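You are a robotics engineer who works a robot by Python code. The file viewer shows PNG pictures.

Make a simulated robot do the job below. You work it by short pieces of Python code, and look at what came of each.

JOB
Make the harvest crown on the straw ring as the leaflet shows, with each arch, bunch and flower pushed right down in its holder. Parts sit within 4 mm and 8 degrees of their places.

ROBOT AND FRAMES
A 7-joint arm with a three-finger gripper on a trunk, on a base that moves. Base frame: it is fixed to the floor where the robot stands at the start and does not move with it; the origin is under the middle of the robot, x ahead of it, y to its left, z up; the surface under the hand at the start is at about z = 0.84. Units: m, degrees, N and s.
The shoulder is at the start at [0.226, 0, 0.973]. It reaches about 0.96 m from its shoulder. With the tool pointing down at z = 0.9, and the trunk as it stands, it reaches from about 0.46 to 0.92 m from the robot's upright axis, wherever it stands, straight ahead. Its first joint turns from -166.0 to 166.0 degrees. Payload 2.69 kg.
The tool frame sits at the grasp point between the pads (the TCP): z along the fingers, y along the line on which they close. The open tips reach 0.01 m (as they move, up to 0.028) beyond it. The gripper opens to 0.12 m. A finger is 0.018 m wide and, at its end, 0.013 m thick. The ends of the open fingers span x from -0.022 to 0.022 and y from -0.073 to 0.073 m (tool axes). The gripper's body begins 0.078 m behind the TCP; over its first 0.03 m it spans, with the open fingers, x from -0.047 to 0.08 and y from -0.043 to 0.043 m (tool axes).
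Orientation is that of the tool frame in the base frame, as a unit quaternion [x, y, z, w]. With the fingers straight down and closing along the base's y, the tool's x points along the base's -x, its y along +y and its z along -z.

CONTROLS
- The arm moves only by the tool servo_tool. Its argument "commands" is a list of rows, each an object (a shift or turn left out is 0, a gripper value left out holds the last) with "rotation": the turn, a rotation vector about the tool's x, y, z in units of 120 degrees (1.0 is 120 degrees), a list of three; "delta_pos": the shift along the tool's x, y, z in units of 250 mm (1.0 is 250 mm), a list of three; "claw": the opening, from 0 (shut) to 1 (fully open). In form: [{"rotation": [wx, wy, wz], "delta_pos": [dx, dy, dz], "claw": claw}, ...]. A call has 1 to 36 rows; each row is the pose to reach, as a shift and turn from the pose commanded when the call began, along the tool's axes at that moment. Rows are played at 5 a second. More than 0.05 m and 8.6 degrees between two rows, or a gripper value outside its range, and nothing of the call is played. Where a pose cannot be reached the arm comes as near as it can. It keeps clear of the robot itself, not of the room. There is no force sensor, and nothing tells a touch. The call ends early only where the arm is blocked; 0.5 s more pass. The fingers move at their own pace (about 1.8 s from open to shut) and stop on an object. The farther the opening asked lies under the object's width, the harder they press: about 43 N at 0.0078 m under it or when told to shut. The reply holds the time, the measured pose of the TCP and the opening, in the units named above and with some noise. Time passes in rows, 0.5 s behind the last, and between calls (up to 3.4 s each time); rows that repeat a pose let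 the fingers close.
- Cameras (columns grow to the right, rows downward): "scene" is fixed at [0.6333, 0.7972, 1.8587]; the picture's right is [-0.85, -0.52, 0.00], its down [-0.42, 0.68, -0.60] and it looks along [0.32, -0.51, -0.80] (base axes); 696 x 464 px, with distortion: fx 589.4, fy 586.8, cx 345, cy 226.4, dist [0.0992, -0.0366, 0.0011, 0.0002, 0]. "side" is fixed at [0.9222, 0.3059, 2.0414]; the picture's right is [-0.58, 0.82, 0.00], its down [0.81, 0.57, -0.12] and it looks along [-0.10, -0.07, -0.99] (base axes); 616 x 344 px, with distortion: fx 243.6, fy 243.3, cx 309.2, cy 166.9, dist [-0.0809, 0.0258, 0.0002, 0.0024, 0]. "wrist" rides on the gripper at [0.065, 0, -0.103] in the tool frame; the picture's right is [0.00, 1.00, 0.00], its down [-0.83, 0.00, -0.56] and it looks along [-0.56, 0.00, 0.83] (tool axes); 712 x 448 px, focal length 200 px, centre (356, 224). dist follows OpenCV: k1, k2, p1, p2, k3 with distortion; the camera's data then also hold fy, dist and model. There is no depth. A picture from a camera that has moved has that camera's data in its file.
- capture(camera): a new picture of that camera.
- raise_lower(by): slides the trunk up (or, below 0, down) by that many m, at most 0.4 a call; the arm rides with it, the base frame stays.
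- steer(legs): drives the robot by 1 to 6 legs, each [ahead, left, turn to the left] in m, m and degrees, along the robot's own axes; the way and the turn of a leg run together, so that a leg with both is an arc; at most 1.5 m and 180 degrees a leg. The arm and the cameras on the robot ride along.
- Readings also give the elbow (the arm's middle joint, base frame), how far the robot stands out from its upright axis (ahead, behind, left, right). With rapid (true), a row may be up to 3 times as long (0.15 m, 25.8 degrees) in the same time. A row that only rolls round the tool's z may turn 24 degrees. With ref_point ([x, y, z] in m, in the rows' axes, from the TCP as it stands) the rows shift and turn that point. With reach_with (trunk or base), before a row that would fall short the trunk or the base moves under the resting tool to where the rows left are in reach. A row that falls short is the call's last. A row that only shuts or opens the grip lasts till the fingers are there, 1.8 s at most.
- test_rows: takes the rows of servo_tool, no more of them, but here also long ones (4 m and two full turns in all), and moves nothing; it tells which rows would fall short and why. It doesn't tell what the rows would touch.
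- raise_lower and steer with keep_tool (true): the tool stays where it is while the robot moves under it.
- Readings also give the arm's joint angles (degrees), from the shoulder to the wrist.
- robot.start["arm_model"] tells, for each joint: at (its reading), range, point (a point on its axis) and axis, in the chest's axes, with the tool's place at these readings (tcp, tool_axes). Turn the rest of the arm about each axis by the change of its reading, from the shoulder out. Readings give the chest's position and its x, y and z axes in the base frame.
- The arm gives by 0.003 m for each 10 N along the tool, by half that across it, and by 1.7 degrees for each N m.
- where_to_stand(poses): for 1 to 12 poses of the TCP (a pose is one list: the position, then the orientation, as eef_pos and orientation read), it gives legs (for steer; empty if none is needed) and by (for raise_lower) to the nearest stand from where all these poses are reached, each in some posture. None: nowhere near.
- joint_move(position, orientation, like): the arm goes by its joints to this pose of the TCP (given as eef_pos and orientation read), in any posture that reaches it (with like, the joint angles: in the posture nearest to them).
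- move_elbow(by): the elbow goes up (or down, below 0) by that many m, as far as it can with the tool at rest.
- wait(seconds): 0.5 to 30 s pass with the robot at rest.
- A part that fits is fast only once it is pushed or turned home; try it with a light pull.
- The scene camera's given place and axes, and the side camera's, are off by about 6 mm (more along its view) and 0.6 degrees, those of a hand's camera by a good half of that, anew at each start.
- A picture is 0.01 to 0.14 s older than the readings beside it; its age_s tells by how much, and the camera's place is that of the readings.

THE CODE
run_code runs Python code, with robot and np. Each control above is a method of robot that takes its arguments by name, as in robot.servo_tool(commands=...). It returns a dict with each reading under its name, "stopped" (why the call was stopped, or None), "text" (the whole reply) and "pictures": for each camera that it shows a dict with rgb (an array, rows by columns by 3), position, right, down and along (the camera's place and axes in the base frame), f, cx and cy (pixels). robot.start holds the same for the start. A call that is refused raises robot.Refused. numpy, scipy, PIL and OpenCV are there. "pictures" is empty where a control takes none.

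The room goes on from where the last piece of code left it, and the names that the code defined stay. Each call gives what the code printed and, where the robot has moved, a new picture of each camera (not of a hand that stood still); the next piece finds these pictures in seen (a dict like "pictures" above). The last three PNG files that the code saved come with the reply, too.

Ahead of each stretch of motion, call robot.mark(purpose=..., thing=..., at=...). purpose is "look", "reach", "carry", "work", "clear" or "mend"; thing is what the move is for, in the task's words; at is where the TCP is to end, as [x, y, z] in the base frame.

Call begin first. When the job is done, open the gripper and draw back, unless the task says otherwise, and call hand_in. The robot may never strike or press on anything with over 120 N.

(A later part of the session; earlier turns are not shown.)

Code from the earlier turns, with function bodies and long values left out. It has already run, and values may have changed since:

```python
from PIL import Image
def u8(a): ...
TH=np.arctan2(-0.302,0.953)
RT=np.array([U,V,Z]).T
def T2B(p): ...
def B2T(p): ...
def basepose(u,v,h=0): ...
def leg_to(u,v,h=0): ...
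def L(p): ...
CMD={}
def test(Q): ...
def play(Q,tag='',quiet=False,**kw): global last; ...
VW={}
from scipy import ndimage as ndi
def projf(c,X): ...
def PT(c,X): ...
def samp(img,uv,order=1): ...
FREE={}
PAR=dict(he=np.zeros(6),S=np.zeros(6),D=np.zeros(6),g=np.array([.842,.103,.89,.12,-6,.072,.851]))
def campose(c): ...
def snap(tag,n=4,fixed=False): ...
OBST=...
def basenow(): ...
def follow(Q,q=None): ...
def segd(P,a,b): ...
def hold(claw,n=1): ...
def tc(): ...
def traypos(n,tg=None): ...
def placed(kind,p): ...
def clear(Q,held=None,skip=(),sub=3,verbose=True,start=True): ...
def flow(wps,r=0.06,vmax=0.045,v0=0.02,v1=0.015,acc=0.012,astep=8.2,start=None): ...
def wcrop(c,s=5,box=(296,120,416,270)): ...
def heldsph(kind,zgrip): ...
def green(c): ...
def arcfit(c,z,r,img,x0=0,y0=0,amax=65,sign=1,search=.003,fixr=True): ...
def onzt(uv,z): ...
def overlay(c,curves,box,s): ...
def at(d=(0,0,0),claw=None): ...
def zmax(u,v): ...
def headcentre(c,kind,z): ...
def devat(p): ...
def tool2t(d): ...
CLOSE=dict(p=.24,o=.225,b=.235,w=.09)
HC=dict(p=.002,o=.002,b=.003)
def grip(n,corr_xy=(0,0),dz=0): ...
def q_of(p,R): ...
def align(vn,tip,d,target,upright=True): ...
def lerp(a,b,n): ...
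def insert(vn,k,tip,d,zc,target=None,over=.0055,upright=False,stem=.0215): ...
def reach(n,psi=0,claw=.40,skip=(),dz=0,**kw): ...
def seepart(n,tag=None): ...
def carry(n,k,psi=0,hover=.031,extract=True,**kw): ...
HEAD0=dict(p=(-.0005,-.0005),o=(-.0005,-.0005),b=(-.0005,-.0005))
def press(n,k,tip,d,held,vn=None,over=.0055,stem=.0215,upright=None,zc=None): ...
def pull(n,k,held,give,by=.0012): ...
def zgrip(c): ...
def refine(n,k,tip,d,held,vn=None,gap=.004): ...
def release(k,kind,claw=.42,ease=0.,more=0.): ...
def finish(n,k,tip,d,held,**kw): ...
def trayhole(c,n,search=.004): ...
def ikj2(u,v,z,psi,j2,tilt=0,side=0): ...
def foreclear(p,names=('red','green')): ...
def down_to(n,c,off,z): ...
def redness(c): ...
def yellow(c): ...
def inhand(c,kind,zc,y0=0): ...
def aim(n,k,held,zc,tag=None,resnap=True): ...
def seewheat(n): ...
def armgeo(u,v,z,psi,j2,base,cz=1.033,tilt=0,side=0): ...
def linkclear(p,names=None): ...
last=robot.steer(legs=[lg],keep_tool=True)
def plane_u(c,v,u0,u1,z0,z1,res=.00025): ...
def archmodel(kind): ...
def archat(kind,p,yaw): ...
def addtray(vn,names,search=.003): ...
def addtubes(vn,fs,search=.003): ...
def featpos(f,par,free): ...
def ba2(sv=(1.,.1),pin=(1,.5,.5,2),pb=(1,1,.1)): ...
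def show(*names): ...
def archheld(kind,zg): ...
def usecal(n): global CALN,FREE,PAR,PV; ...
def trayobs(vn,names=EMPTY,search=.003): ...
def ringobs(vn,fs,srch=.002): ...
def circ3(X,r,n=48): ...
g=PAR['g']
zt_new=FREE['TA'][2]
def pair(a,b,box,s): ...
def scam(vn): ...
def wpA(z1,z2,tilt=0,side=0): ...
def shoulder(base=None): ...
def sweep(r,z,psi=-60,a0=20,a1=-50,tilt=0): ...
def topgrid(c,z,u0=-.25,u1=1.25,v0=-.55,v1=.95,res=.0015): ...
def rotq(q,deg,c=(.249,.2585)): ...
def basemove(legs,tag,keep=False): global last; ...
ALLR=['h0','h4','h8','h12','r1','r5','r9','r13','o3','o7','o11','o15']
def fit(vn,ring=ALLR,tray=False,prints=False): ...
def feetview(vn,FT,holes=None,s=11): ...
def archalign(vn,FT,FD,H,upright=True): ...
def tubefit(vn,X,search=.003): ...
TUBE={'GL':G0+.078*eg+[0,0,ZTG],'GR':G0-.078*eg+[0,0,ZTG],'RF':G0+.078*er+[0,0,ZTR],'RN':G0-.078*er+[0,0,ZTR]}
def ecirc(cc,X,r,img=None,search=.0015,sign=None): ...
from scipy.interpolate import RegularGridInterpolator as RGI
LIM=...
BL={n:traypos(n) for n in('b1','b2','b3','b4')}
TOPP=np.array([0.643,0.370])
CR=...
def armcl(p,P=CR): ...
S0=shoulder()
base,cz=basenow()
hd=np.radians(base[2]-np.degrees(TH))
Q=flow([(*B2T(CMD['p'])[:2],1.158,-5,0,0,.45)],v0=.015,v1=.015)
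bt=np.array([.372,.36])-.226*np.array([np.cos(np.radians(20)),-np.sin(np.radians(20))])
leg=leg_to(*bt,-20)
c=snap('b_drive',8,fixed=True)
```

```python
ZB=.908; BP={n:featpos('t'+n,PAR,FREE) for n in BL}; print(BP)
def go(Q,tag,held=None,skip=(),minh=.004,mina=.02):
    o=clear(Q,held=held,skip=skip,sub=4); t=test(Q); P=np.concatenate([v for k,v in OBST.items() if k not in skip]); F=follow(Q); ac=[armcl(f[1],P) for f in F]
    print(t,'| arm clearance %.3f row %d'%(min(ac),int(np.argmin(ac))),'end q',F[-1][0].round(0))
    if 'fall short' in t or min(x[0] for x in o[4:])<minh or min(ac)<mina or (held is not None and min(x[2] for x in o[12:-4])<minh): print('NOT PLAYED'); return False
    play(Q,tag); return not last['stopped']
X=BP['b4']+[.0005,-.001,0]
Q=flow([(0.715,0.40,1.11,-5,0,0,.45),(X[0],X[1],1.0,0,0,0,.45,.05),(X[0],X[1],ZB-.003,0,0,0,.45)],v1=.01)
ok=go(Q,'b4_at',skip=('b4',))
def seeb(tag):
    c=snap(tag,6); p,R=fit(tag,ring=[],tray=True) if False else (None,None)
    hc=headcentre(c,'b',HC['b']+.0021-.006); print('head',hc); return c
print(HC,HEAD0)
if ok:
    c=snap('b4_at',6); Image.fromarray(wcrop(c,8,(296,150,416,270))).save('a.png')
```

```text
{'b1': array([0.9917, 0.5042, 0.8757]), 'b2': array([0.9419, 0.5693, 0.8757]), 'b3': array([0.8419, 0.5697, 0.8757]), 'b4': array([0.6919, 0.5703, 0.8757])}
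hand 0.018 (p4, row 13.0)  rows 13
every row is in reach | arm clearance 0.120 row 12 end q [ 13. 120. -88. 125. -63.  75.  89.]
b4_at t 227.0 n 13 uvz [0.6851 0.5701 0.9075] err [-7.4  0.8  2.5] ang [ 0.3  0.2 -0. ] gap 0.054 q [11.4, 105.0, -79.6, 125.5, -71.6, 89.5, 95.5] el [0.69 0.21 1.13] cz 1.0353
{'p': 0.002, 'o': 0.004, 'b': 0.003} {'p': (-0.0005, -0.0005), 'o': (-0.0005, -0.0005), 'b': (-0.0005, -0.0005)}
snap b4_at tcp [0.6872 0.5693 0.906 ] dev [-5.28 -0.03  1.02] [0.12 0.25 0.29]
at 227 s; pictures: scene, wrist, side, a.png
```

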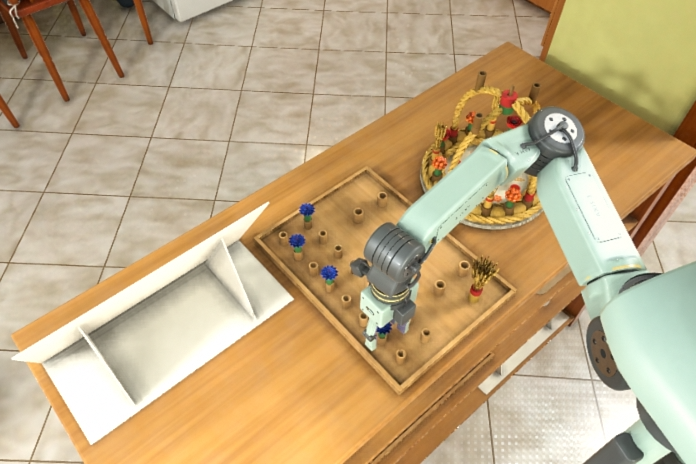

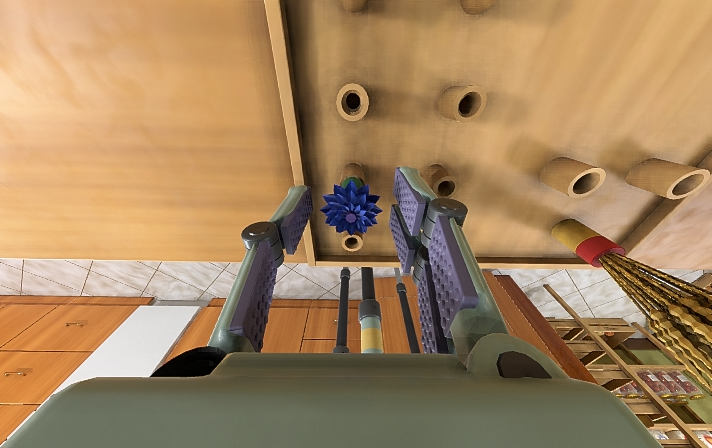

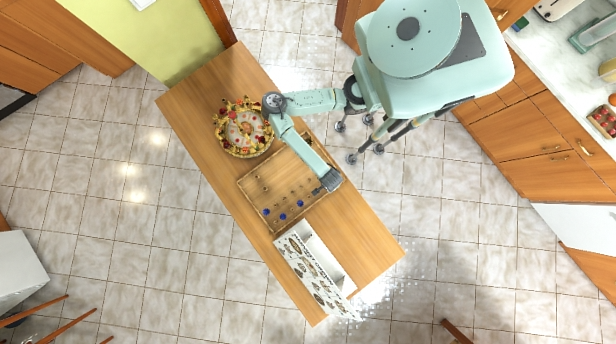

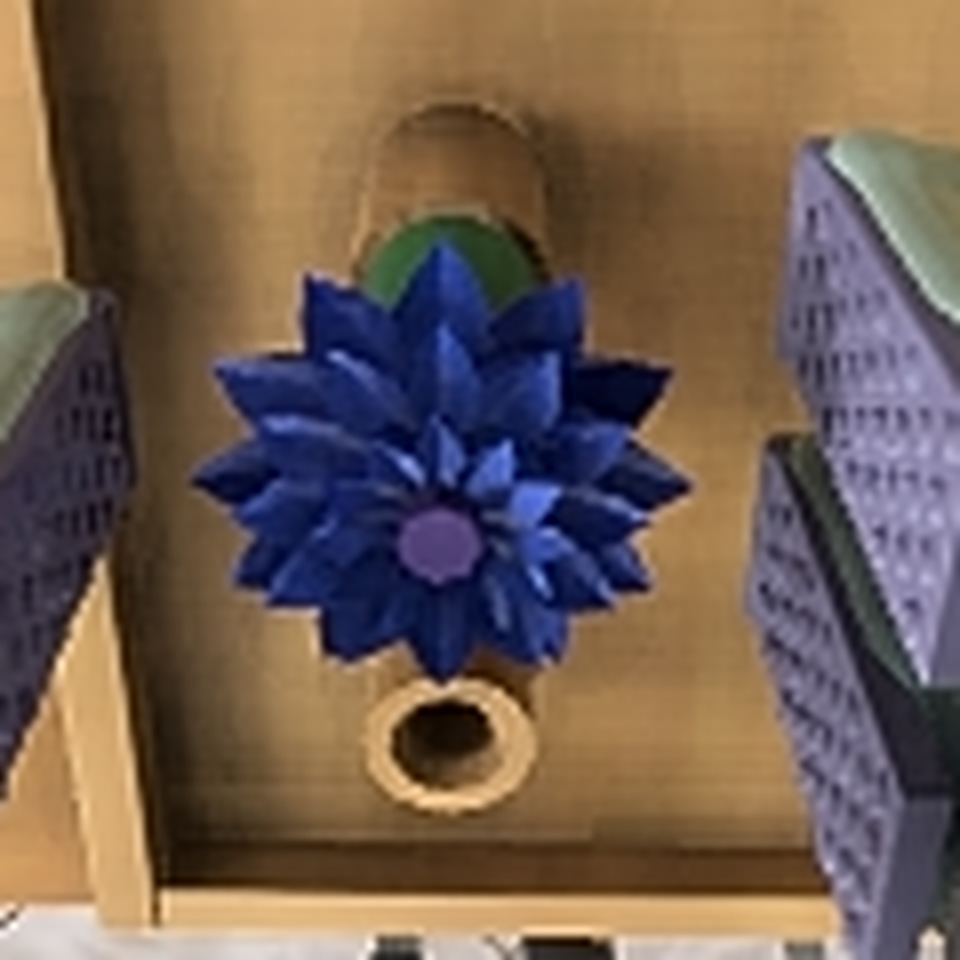

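```python
def purple(c,near=(351,218)):
    im=np.asarray(c['rgb'],np.float32); R_,G_,B_=im[...,0],im[...,1],im[...,2]; s=(R_-G_)/(B_+10)
    x0,y0=near; w=14; sub=s[y0-w:y0+w,x0-w:x0+w]; up=ndi.zoom(sub,5,order=3,grid_mode=True,mode='nearest'); blue=ndi.zoom((B_>R_*1.05)[y0-w:y0+w,x0-w:x0+w].astype(float),5,order=1,grid_mode=True,mode='nearest')>.5
    m=ndi.binary_opening((up>.09)&blue,iterations=6); lab,n=ndi.label(m); k=np.argmax(np.bincount(lab.ravel())[1:])+1; yy,xx=np.nonzero(lab==k)
    return np.array([x0-w+(xx.mean()+.5)/5-.5,y0-w+(yy.mean()+.5)/5-.5]),np.sqrt(len(xx)/np.pi)/5
c=VW['b4_at']; p,R=fit('b4_at',ring=[],tray=True); X=(BP['b4']-p)@R; print('holder top in tool',(X*1000).round(2))
uv,rr=purple(c); print(uv,rr)
for h in(.038,.040,.042,.044): print(h,(onzt(uv,X[2]-h)*1000).round(2))
A,e=arcfit(c,X[2],.00725,green(c),x0=X[0],y0=X[1],amax=50); print('collar',(A*1000).round(2),e)
# petal tips
tips=np.array([(442,243),(305,277),(583,281),(215,366),(672,372),(192,480),(694,487),(443,683),(235,586),(652,592)])/8+[296,150]-.5
for h in(.028,.031,.034,.037):
    P=np.array([onzt(t,X[2]-h) for t in tips])[:,:2]; A_=np.c_[2*P,np.ones(len(P))]; s=np.linalg.lstsq(A_,(P**2).sum(1),rcond=None)[0]; print(h,(s[:2]*1000).round(2),np.sqrt(s[2]+s[:2]@s[:2])*1000)
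```

```text
b4_at  p3(0.7,0.3)
b4_at 
b4_at  p3(-0.0,-0.0)
b4_at 
pnp b4_at 1 rms 0.00 pv [ 0.26  0.58  0.35 -0.02  0.01  0.  ] tcp [0.6865 0.569  0.9061] dev [-5.99 -0.32  1.07] [0.11 0.27 0.29]
holder top in tool [ 5.64 -1.23 30.39]
[350.4373 216.5072] 4.930126054067406
0.038 [ 5.09 -0.15 -7.61]
0.04 [ 6.33 -0.1  -9.61]
0.042 [  7.56  -0.04 -11.61]
0.044 [  8.8    0.01 -13.61]
collar [ 5.63  0.1  30.39] 9.687770829867508e-05
0.028 [ 3.51 -0.07] 18.33681774169874
0.031 [ 5.23 -0.01] 17.795724834191414
0.034 [6.95 0.06] 17.25463192668407
0.037 [8.66 0.13] 16.713539019176736
at 227 s; pictures: none, as the robot has not moved
```

```python
HP=.0389; GAX=np.array([-.0002,.0003])
def seeb(tag,zc=None,n=5):
    """axis of a cornflower standing upright in its holder: purple centre and collar give x, y and depth"""
    c=snap(tag,n); uv,rr=purple(c)
    if zc is None: zc=(c['tcp'][2]+B2T(c['rd']['eef_pos'])[2])/2-zt_new-.0003
    Hd=onzt(uv,zc-HP); A,e=arcfit(c,zc,.00725,green(c),x0=Hd[0],y0=Hd[1],amax=45,search=.002)
    print('  purple',(Hd*1000).round(2),'r %.1f'%rr,'collar',(A*1000).round(2),'e %.2f'%(e*1000)); return c,Hd,A
play(np.array([at((.0061,.0002,0),.40)]),'b4_at2',quiet=True)
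c,Hd,A=seeb('b4_at2')
err=(Hd[:2]+A[:2])/2-GAX; print(err*1000)
if np.linalg.norm(err)<.0025:
    d=tool2t([*err,0]); rows=([at(d)] if np.linalg.norm(err)>.0007 else []); d=d if rows else np.zeros(3)
    play(np.array(rows+[at(d,CLOSE['b'])]),'b4_grip'); c,Hd,A=seeb('b4_grip')
Image.fromarray(np.hstack([wcrop(VW['b4_at2'],8,(311,150,401,260)),wcrop(c,8,(311,150,401,260))])).save('a.png')
```

```text
snap b4_at2 tcp [0.6934 0.5695 0.9074] dev [-5.14 -0.    2.38] [0.02 0.3  0.12]
  purple [-1.56 -0.26 -6.87] r 4.1 collar [-0.59 -0.56 32.03] e 0.23
[-0.873  -0.7128]
b4_grip t 229.0 n 2 uvz [0.695 0.571 0.907] err [-2.7  0.8  2. ] ang [ 0.3  0.2 -0. ] gap 0.0323 q [11.3, 104.9, -79.9, 124.3, -71.8, 89.7, 94.5] el [0.69 0.21 1.13] cz 1.0353
snap b4_grip tcp [0.6923 0.5697 0.9066] dev [-5.36 -0.52  1.57] [0.05 0.38 0.29]
  purple [-2.07  0.65 -8.07] r 4.0 collar [-0.8   0.44 30.83] e 0.06
at 229 s; pictures: scene, wrist, side, a.png
```

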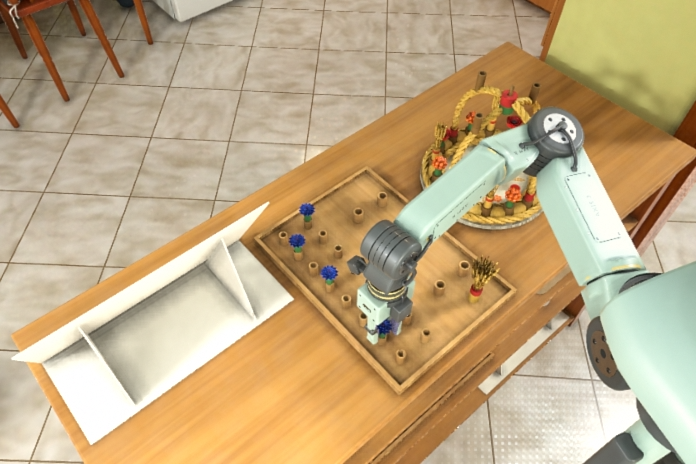

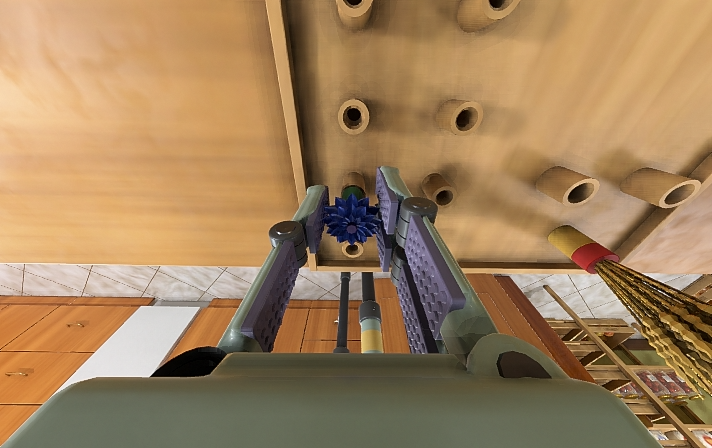

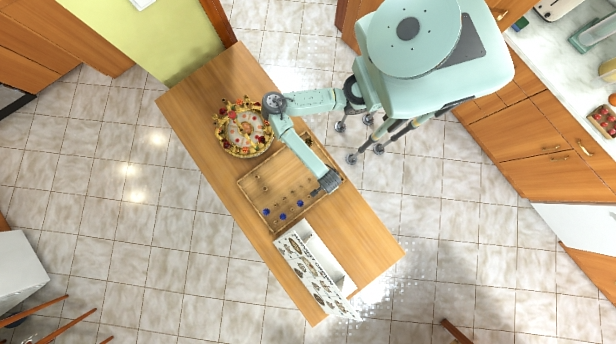

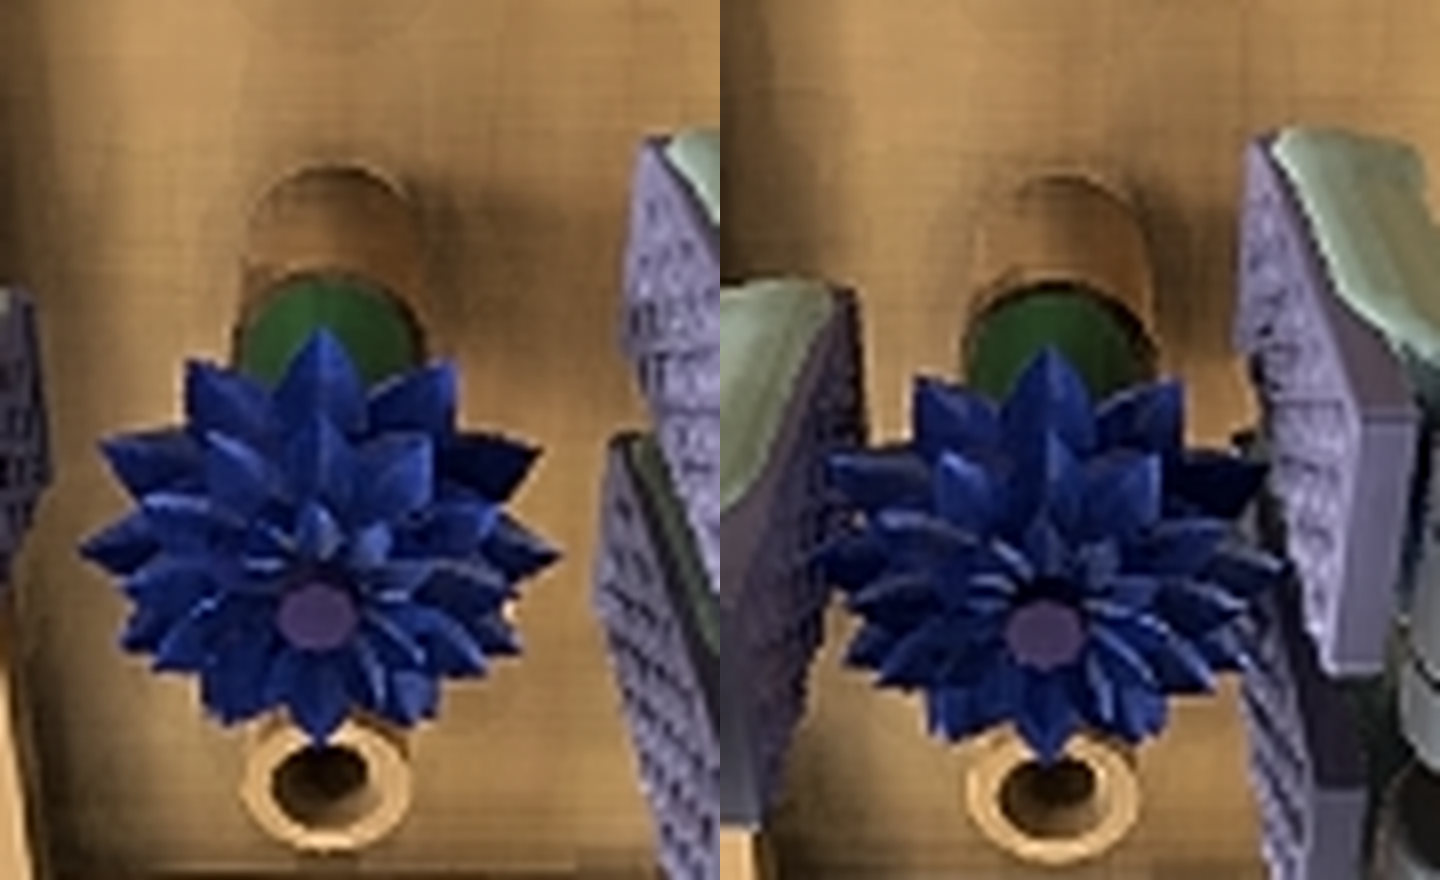

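```python
def purple(c,near=(351,226)):
    im=np.asarray(c['rgb'],np.float32); R_,G_,B_=im[...,0],im[...,1],im[...,2]; s=ndi.gaussian_filter((R_-G_*.9)/(B_+25)*(B_>R_*1.02),.5)
    x0,y0=near; w=16; sub=ndi.uniform_filter(s,6)[y0-w:y0+w,x0-10:x0+10]; iy,ix=np.unravel_index(sub.argmax(),sub.shape); X=np.array([x0-10+ix-.5,y0-w+iy-.5]); a=np.arange(36)*np.pi/18; D_=np.c_[np.cos(a),np.sin(a)]*[1,.93]; rr=5.
    for it in range(3):
        t=np.linspace(2.5,7.5,51); pr=samp(ndi.gaussian_filter(R_,.4),X+D_[:,None]*t[None,:,None],3); gr=-ndi.gaussian_filter1d(pr,3,axis=1,order=1); b=t[gr.argmax(1)]; A=np.c_[D_,np.ones(36)]; ww=np.ones(36)
        for j in range(8): z=np.linalg.lstsq(A*ww[:,None],b*ww,rcond=None)[0]; ww=1/np.sqrt(1+((b-A@z)/.25)**2)
        X=X+z[:2]
    return X,z[2]
for t,zc in(('b4_at',.0304),('b4_at2',.0317),('b4_grip',.0309)):
    uv,rr=purple(VW[t]); Hd=onzt(uv,zc-HP); A,e=arcfit(VW[t],zc,.00725,green(VW[t]),x0=Hd[0],y0=Hd[1],amax=45,search=.002); print(t,uv.round(2),round(rr,2),(Hd*1000).round(2),(A*1000).round(2))
TOFF={'GL':(.0006,-.0005),'GR':(.0006,-.0005),'RF':(.0009,0),'RN':(.0009,0)}
TB_={k:TUBE[k]+[*TOFF[k],0] for k in TUBE}
def carryb(n,k,via,zc,dev=(0,.001,.0025),psi=0,zt=1.155):
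    held=heldsph('b',zc); X=TB_[k]-dev; zh=X[2]+zc+.0215+.005; E=np.array([at((0,0,dz)) for dz in(.006,.015,.027,.042)]); p0=E[-1]
    wp=[(p0[0],p0[1],p0[2]+.035,0,0,0,None,.025)]+[(*v,psi,0,0) for v in via]+[(X[0],X[1],max(zt,zh+.004),psi,0,0,None,.012),(X[0],X[1],zh,psi,0,0)]
    Q=np.r_[E,flow(wp,start=p0,v1=.008)]; return Q,(held,.033)
ZC={'b4':.0309}
Q,held=carryb('b4','RF',[(0.80,0.40,1.11),(0.905,0.21,1.153)],ZC['b4'],zt=1.153); print(Q[:,:3].round(3))
robot.mark(purpose='carry',thing='cornflower',at=L(T2B(TB_['RF']+[0,0,ZC['b4']])))
ok=go(Q,'b4_over',held=held,skip=('b4',))
if ok:
    OBST['b4']=OBST['p4']-[*(featpos('tp4',PAR,FREE)-BP['b4']),0]
    c=snap('b4_over',8,fixed=True); NH=[f for f in ALLR if f[0]!='h']; p,R=fit('b4_over',ring=NH)
    Image.fromarray(wcrop(c,9,(311,140,401,250))).save('a.png'); Image.fromarray(u8(c['rgb'])).resize((1424,896),Image.LANCZOS).save('b.png')
```

```text
b4_at [350.44 217.74] 4.98 [ 4.87 -0.12 -8.5 ] [ 5.61  0.02 30.4 ]
b4_at2 [350.05 226.69] 4.58 [-1.84 -0.41 -7.2 ] [-0.46 -0.56 31.7 ]
b4_grip [351.08 228.91] 4.68 [-2.78  0.18 -8.  ] [-0.83  0.43 30.9 ]
[[0.698 0.57  0.911]
 [0.698 0.57  0.92 ]
 [0.698 0.57  0.932]
 [0.698 0.57  0.947]
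 [0.699 0.568 0.971]
 [0.71  0.549 0.998]
 [0.729 0.519 1.021]
 [0.747 0.488 1.044]
 [0.766 0.457 1.067]
 [0.785 0.425 1.09 ]
 [0.804 0.392 1.108]
 [0.824 0.356 1.12 ]
 [0.845 0.319 1.128]
 [0.865 0.282 1.137]
 [0.885 0.245 1.145]
 [0.9   0.205 1.15 ]
 [0.91  0.164 1.153]
 [0.914 0.129 1.153]
 [0.917 0.106 1.153]
 [0.918 0.096 1.147]]
hand 0.019 (p3, row 0.0) part -0.004 (red, row 20.0) rows 20
every row is in reach | arm clearance 0.051 row 0 end q [ 31. 121. -86.  43. -70. 115.  -2.]
b4_over t 233.5 n 20 uvz [0.9159 0.0973 1.1488] err [-2.1  1.6  2.2] ang [ 0.3  0.2 -0. ] gap 0.0323 q [30.9, 120.8, -85.3, 43.0, -70.8, 115.2, -2.2] el [0.6  0.14 1.22] cz 1.0359
snap b4_over tcp [0.9164 0.0963 1.147 ] dev [-1.53  0.62  0.38] [0.11 0.38 0.24]
b4_over  r1(-1.0,-0.2) r5(-0.5,-0.5) Xr9 r13(-0.6,0.2) o3(-0.9,-0.4) Xo7 Xo11 Xo15
b4_over  r1(-0.1,-0.0) r5(0.1,-0.1) Xr9 r13(0.1,0.1) o3(-0.1,-0.1) Xo7 Xo11 o15(-0.2,0.4)
pnp b4_over 5 rms 0.07 pv [ 0.15  0.14 -2.    0.03 -0.03  0.04] tcp [0.9175 0.0962 1.1487] dev [-0.47  0.54  2.07] [0.11 0.35 0.19]
at 233 s; pictures: scene, wrist, side, a.png, b.png
```

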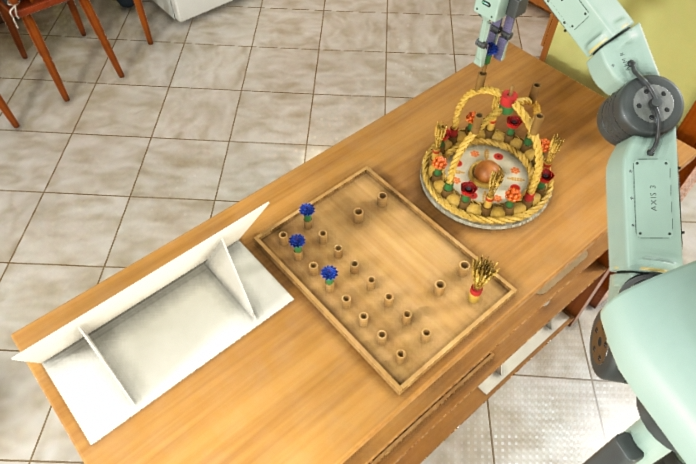

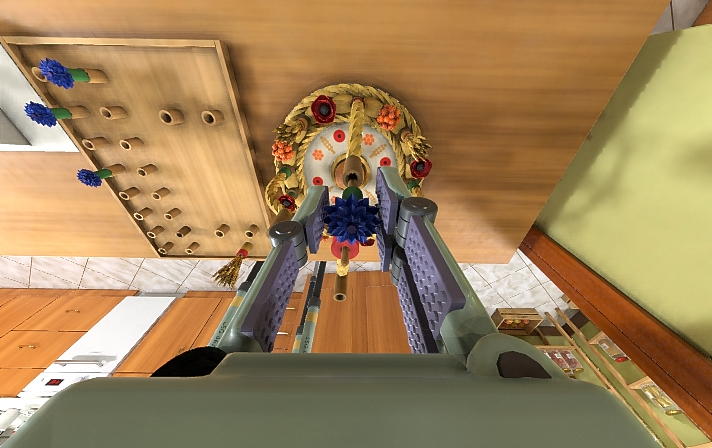

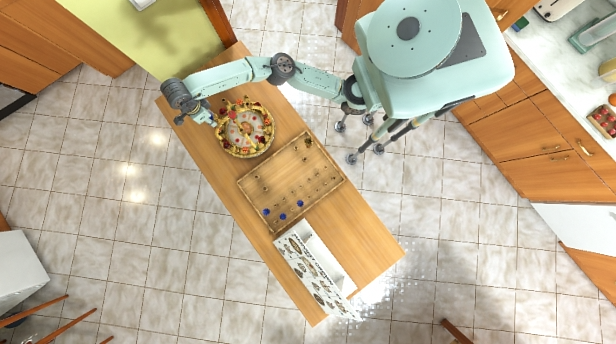

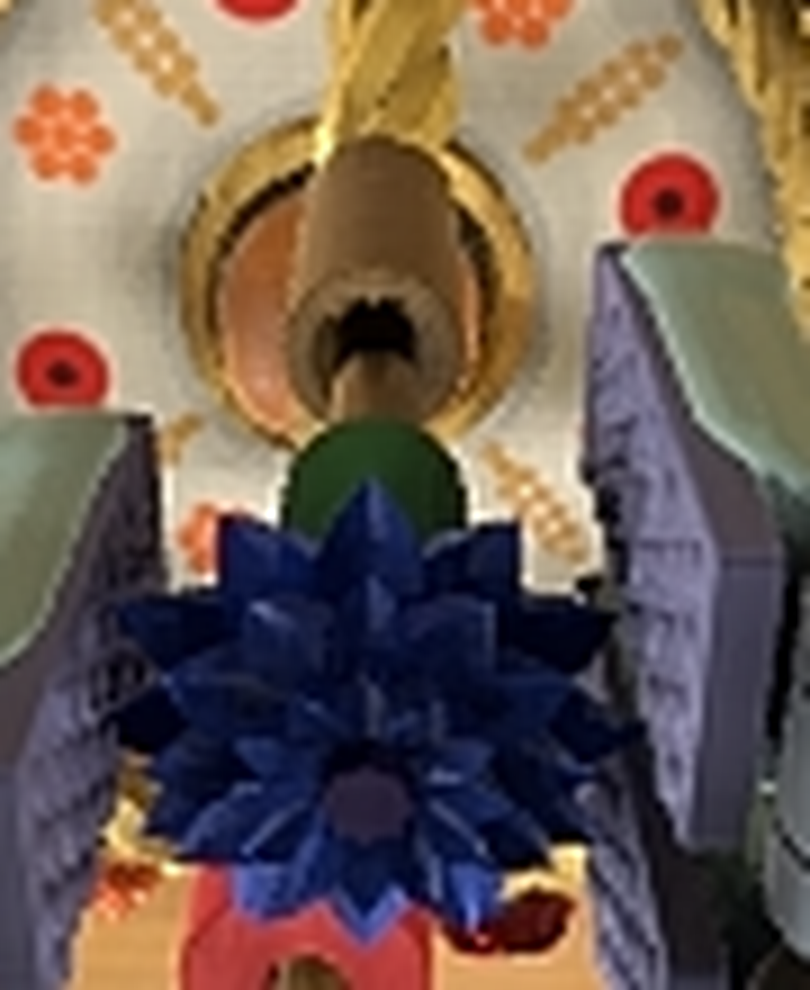

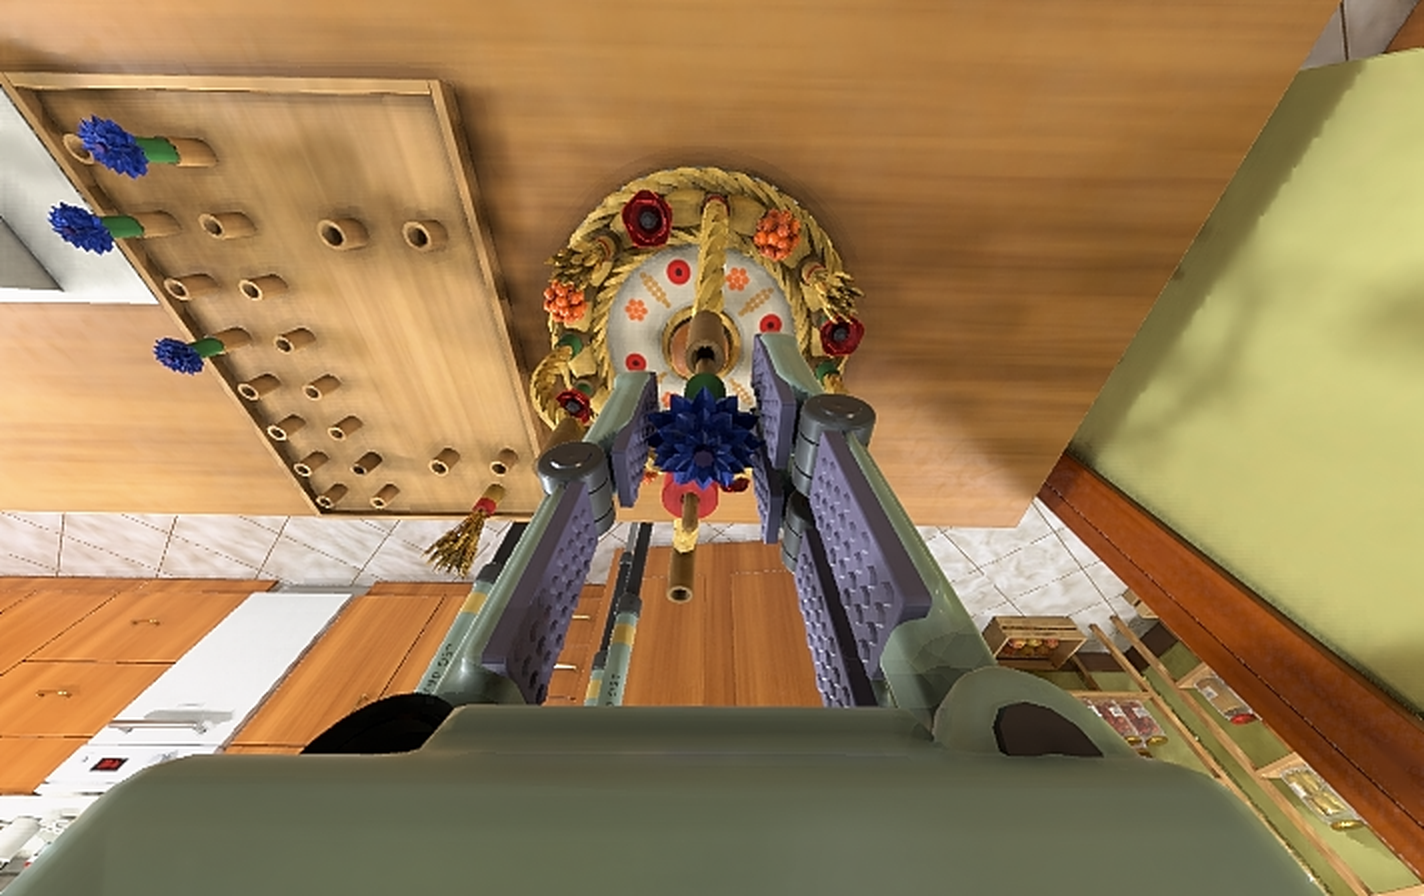

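```python
def aimb(tag,n,k,ref=None):
    c=VW[tag]; p=c['ptrue']; R=RT.T@c['Rtrue']; zc=ZC[n]; ref=VW[ref or n+'_grip']
    def two(c):
        uv,rr=purple(c); Hd=onzt(uv,zc-HP); A,e=arcfit(c,zc,.00725,green(c),x0=-.0005,y0=Hd[1],amax=45,search=.003); return Hd,A
    H0,A0=two(ref); H1,A1=two(c); R0=RT.T@ref['cmd'][1]; d0=np.array([0,0,-1.])@(RT.T@campose(ref)[1])
    d=d0+((A1-A0)-(H1-H0))/HP; d[2]=1; tip=A1+d*.0215; hl=(TB_[k]-p)@R
    print('  collar',(A1*1000).round(2),'shift in grip',((A1-A0)*1000).round(2),((H1-H0)*1000).round(2),'lean',np.degrees(d[:2]).round(1),'tip',(tip*1000).round(2),'mouth',(hl*1000).round(2))
    t=tc(); cur=[(projf(t,circ3(hl,r_)),(0,255,255)) for r_ in(.0059,.0083)]+[(projf(t,circ3(tip,.0033)),(255,0,255)),(projf(t,circ3(A1,.00725)),(255,255,0))]
    box=(332,152,374,202); im=np.hstack([overlay(c,[],box,14),overlay(c,cur,box,14)])
    if 'S' in c:
        cs=scam(tag); uv=PT(cs,TB_[k]); box=(int(uv[0])-14,int(uv[1])-30,int(uv[0])+21,int(uv[1])+20); cur=[(PT(cs,circ3(TB_[k],.0083)),(0,255,255)),(PT(cs,circ3(p+R@tip,.0039)),(255,0,255)),(PT(cs,circ3(p+R@A1,.00725)),(255,255,0))]
        im=np.hstack([im,overlay(cs,cur,box,14)])
    Image.fromarray(im).save('a.png'); return tip,d,hl
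tip,d,hl=aimb('b4_over','b4','RF')
```

```text
collar [-1.47  0.24 30.9 ] shift in grip [-0.64 -0.18  0.  ] [-0.1   0.08  0.  ] lean [-0.4 -0.3] tip [-1.63  0.12 52.4 ] mouth [ 0.82 -0.34 56.97]
at 233 s; pictures: a.png
```

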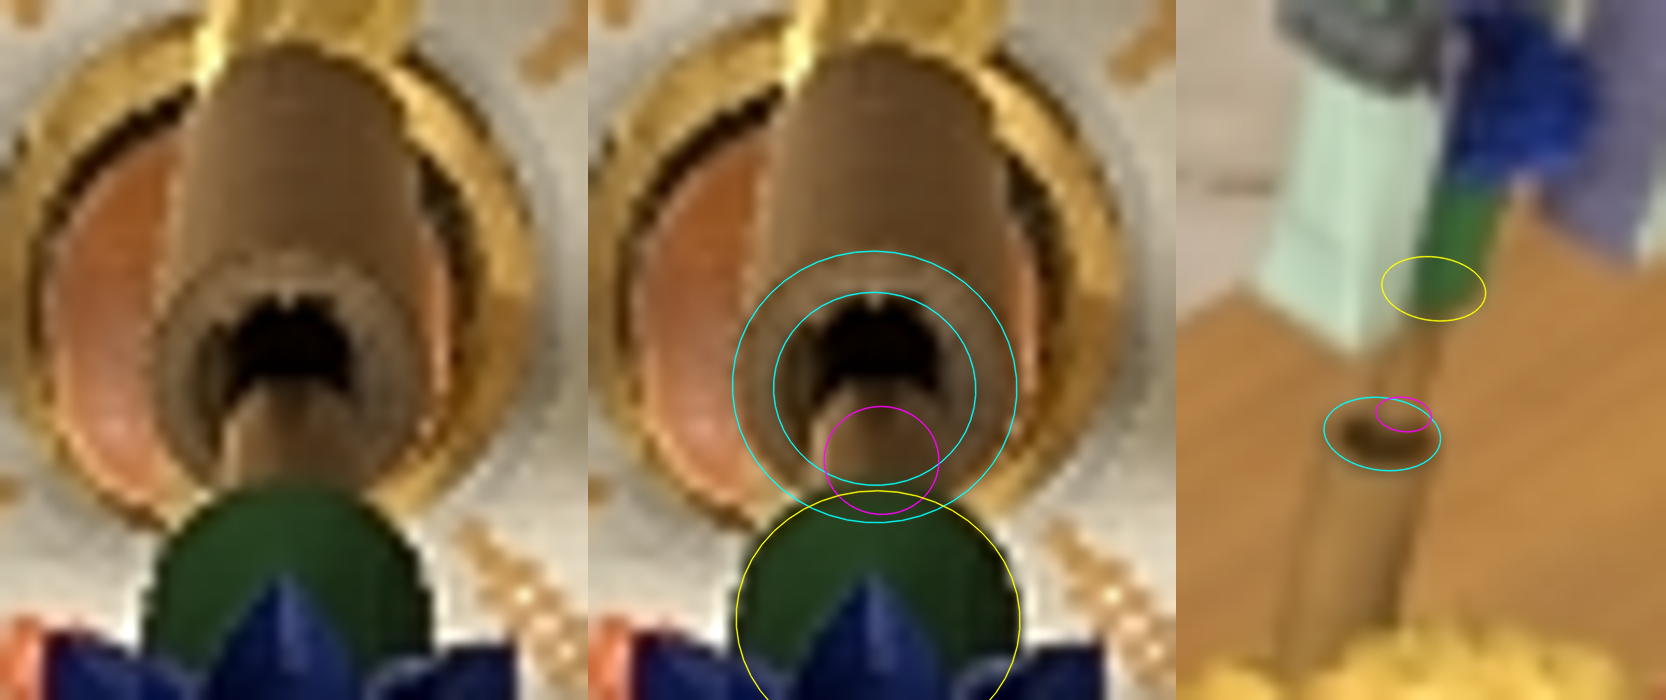

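```python
def pressb(vn,n,k,tip,d,over=.0052,upright=False):
    Q=insert(vn,None,tip,d,0,target=TB_[k],over=over,upright=upright)[:-2]
    robot.mark(purpose='work',thing='cornflower',at=L(T2B(Q[-1][:3]+[0,0,over]))); play(Q,n+'_in',quiet=True)
    c=snap(n+'_in',6,fixed=True); p,R=fit(n+'_in',ring=NH); aimb(n+'_in',n,k)
    dv=(p-B2T(CMD['p']))-(VW[vn]['ptrue']-B2T(VW[vn]['cmd'][0])); print('  give',(dv*1000).round(1),'collar z %.1f'%(ZC[n]*1000)); return dv
dv=pressb('b4_over','b4','RF',np.array([-.0005,0,.0524]),np.array([0,0,1.]))
```

```text
lateral fix [1.29 0.35] gap 4.6
snap b4_in tcp [0.9189 0.0988 1.1208] dev [-0.31  2.72  5.51] [0.01 0.25 0.32]
b4_in  r1(-0.3,0.7) Xr5 Xr9 Xr13 o3(-0.4,0.6) Xo7 Xo11 Xo15
b4_in  r1(0.0,0.1) Xr5 Xr9 Xr13 o3(-0.0,-0.0) Xo7 Xo11 Xo15
pnp b4_in 2 rms 0.02 pv [ 0.39 -0.14 -0.12  0.02  0.02  0.04] tcp [0.9192 0.0983 1.1208] dev [-0.09  2.29  5.51] [-0.03  0.24  0.3 ]
  collar [-0.42  0.4  30.9 ] shift in grip [ 0.41 -0.02  0.  ] [-0.06  0.06  0.  ] lean [ 1.1 -0.1] tip [-0.02  0.37 52.4 ] mouth [-1.09  1.63 29.14]
  give [0.4 1.7 3.4] collar z 30.9
at 235 s; pictures: scene, wrist, side, a.png
```

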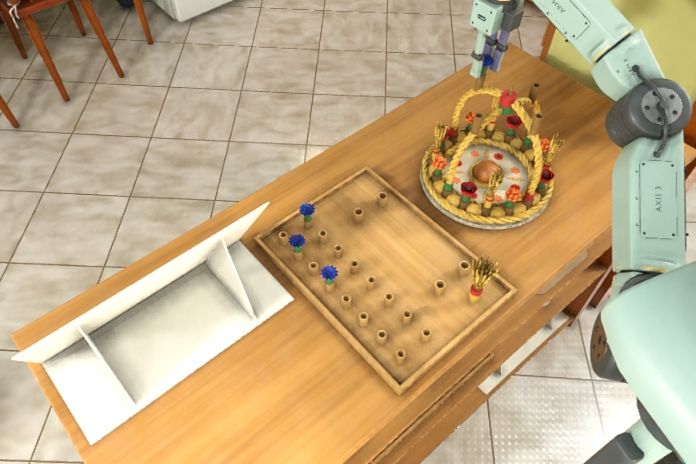

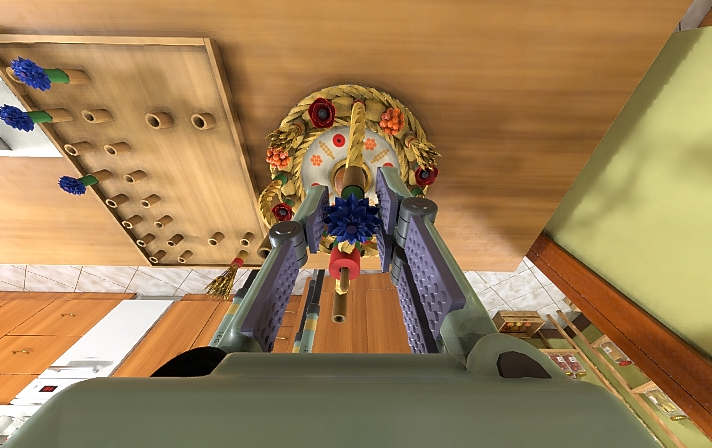

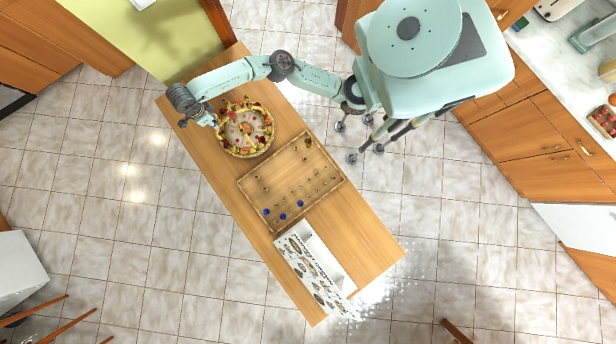

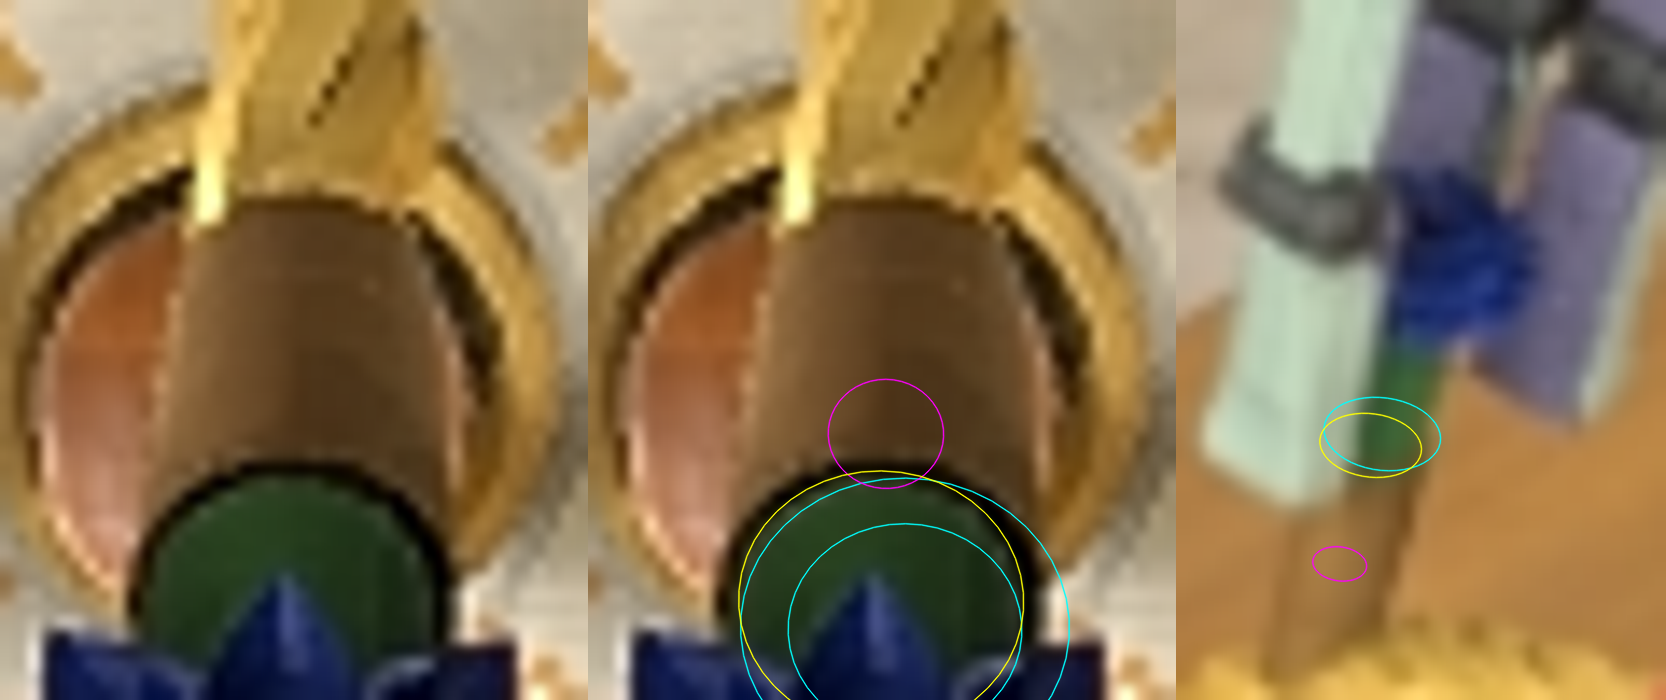

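```python
def relb(k,more=0.,ease=.005):
    if more: play(np.array([at((0,0,-more))]*2),'more',quiet=True)
    robot.mark(purpose='clear',thing='cornflower',at=L(T2B(TB_[k]+[0,0,.068])))
    play(np.array([at((0,0,ease)),at((0,0,ease),.45)]),'rel'+k,quiet=True); OBST['B'+k]=placed('b',TB_[k]+[0,0,.002])
relb('RF',.002,.0058)
p0=hold(.45)[0]; X=BP['b3']+[.004,-.0005,0]
Q=flow([(p0[0]-.002,p0[1],1.154,0,0,0,.45,.012),(0.868,p0[1]+.006,1.161,0,0,0,.45,.025),(0.85,0.25,1.155,0,0,0,.45),(0.845,0.42,1.09,0,0,0,.45),(X[0],X[1],1.0,0,0,0,.45,.05),(X[0],X[1],ZB-.003,0,0,0,.45)],v0=.015,v1=.01)
o=clear(Q,skip=('b3',),sub=4); print([(Q[i,:3].round(3).tolist(),round(min(x[0] for x in o[4*i+1:4*i+5])*1000),str(o[4*i+4][1])) for i in range(len(Q))])
base,cz=basenow(); P=np.concatenate(list(OBST.values()))
print([round(armcl(armgeo(*q_[:3],0,np.interp(q_[2],[.9,1.08,1.16],[103,108,116]),base)[1],P)*1000) for q_ in Q])
```

```text
hand 0.004 (BRF, row 2.2)  rows 17
[([0.918, 0.096, 1.14], 10, 'BRF'), ([0.896, 0.099, 1.157], 9, 'BRF'), ([0.866, 0.123, 1.16], 4, 'BRF'), ([0.86, 0.167, 1.158], 15, 'green'), ([0.855, 0.211, 1.156], 37, 'green'), ([0.851, 0.254, 1.149], 46, 'green'), ([0.849, 0.297, 1.137], 55, 'green'), ([0.847, 0.338, 1.121], 83, 'green'), ([0.846, 0.38, 1.105], 119, 'green'), ([0.845, 0.42, 1.087], 153, 'leaf'), ([0.845, 0.459, 1.066], 131, 'leaf'), ([0.845, 0.497, 1.043], 89, 'leaf'), ([0.846, 0.535, 1.02], 48, 'leaf'), ([0.846, 0.562, 0.986], 16, 'leaf'), ([0.846, 0.569, 0.948], 9, 'leaf'), ([0.846, 0.569, 0.921], 9, 'leaf'), ([0.846, 0.569, 0.905], 9, 'leaf')]
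[106, 126, 146, 150, 146, 136, 120, 100, 81, 64, 57, 58, 66, 53, 38, 38, 38]
at 236 s; pictures: scene, wrist, side
```

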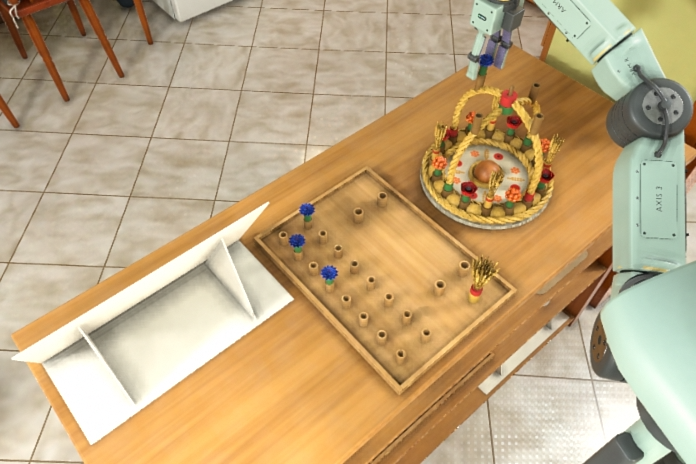

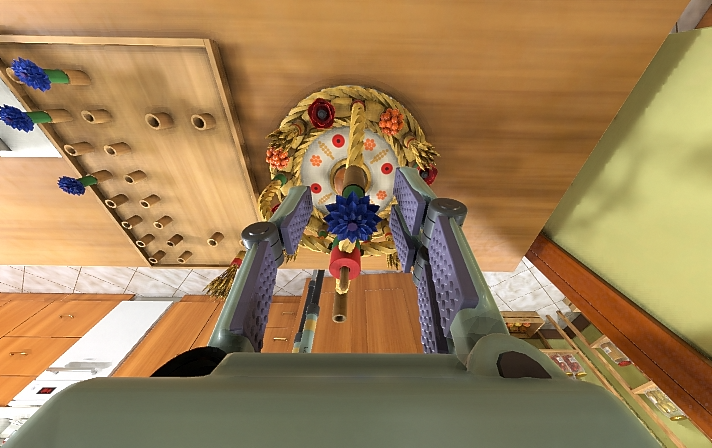

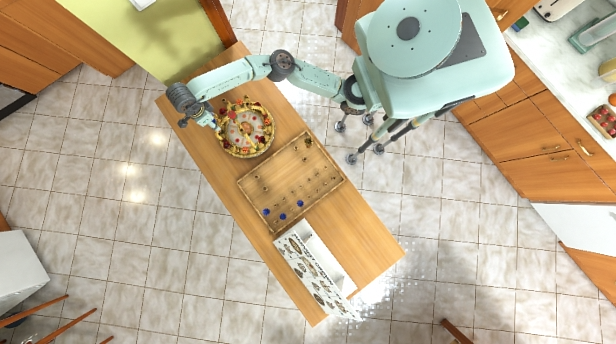

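```python
Q=flow([(p0[0]-.002,p0[1],1.155,0,0,0,.45,.012),(0.858,p0[1]+.002,1.162,0,0,0,.45,.02),(0.848,0.25,1.155,0,0,0,.45),(0.845,0.42,1.09,0,0,0,.45),(X[0],X[1]-.001,1.0,0,0,0,.45,.05),(X[0],X[1],ZB-.003,0,0,0,.43)],v0=.015,v1=.01)
robot.mark(purpose='reach',thing='cornflower',at=L(T2B([*BP['b3'][:2],ZB])))
def armcheck(Q,skip=()):
    base,cz=basenow(); P=np.concatenate([v for k,v in OBST.items() if k not in skip]); r=[round(armcl(armgeo(*q_[:4],np.interp(q_[2],[.9,1.08,1.16],[103,108,116]),base)[1],P)*1000) for q_ in Q]; print('arm',r); return min(r)
def pickb(n,tag=None,lim=.0028):
    c,Hd,A=seeb(tag or n+'_at'); err=(Hd[:2]+[.0012,0]+A[:2])/2-GAX; zc=A[2]; dz=.031-zc; print('  err',(err*1000).round(2),'dz',round(dz*1000,1))
    d=tool2t([*err,0])+[0,0,dz if abs(dz)>.002 else 0]
    if np.linalg.norm(err)>lim:
        if np.linalg.norm(err)>.009 or tag: return False
        play(np.array([at(d,.40)]),n+'_at2',quiet=True); return pickb(n,n+'_at2',lim)
    rows=([at(d)] if np.linalg.norm(d)>.0007 else []); d=d if rows else np.zeros(3)
    play(np.array(rows+[at(d,CLOSE['b'])]),n+'_grip'); c,Hd,A=seeb(n+'_grip'); ZC[n]=A[2]
    Image.fromarray(np.hstack([wcrop(VW[tag or n+'_at'],8,(311,150,401,260)),wcrop(c,8,(311,150,401,260))])).save('a.png'); return True
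if go(Q,'b3_at',skip=('b3',)): print(pickb('b3'))
```

```text
hand 0.009 (leaf, row 18.0)  rows 18
every row is in reach | arm clearance 0.038 row 17 end q [  5. 114. -96.  97. -66.  81.  69.]
b3_at t 240.3 n 18 uvz [0.8443 0.5716 0.9071] err [-1.7  2.3  2.1] ang [ 0.1 -0.   0. ] gap 0.052 q [6.1, 105.7, -88.0, 98.0, -74.1, 89.7, 72.3] el [0.7  0.24 1.14] cz 1.0364
snap b3_at tcp [0.8426 0.572  0.907 ] dev [-3.33  2.81  1.96] [0.13 0.19 0.19]
  purple [-1.9   1.96 -7.83] r 4.6 collar [-0.25  2.1  31.07] e 0.09
  err [-0.28  1.73] dz -0.1
b3_grip t 241.9 n 2 uvz [0.8432 0.5684 0.9068] err [-2.5  0.9  1.8] ang [ 0.1 -0.   0. ] gap 0.032 q [6.5, 105.7, -87.9, 98.3, -74.1, 89.7, 72.3] el [0.7  0.24 1.14] cz 1.0363
snap b3_grip tcp [0.8422 0.5696 0.9079] dev [-3.48  2.12  2.86] [0.1  0.1  0.17]
  purple [-1.7   0.25 -7.53] r 4.6 collar [-0.08  0.11 31.37] e 0.11
True
at 242 s; pictures: scene, wrist, side, a.png
```

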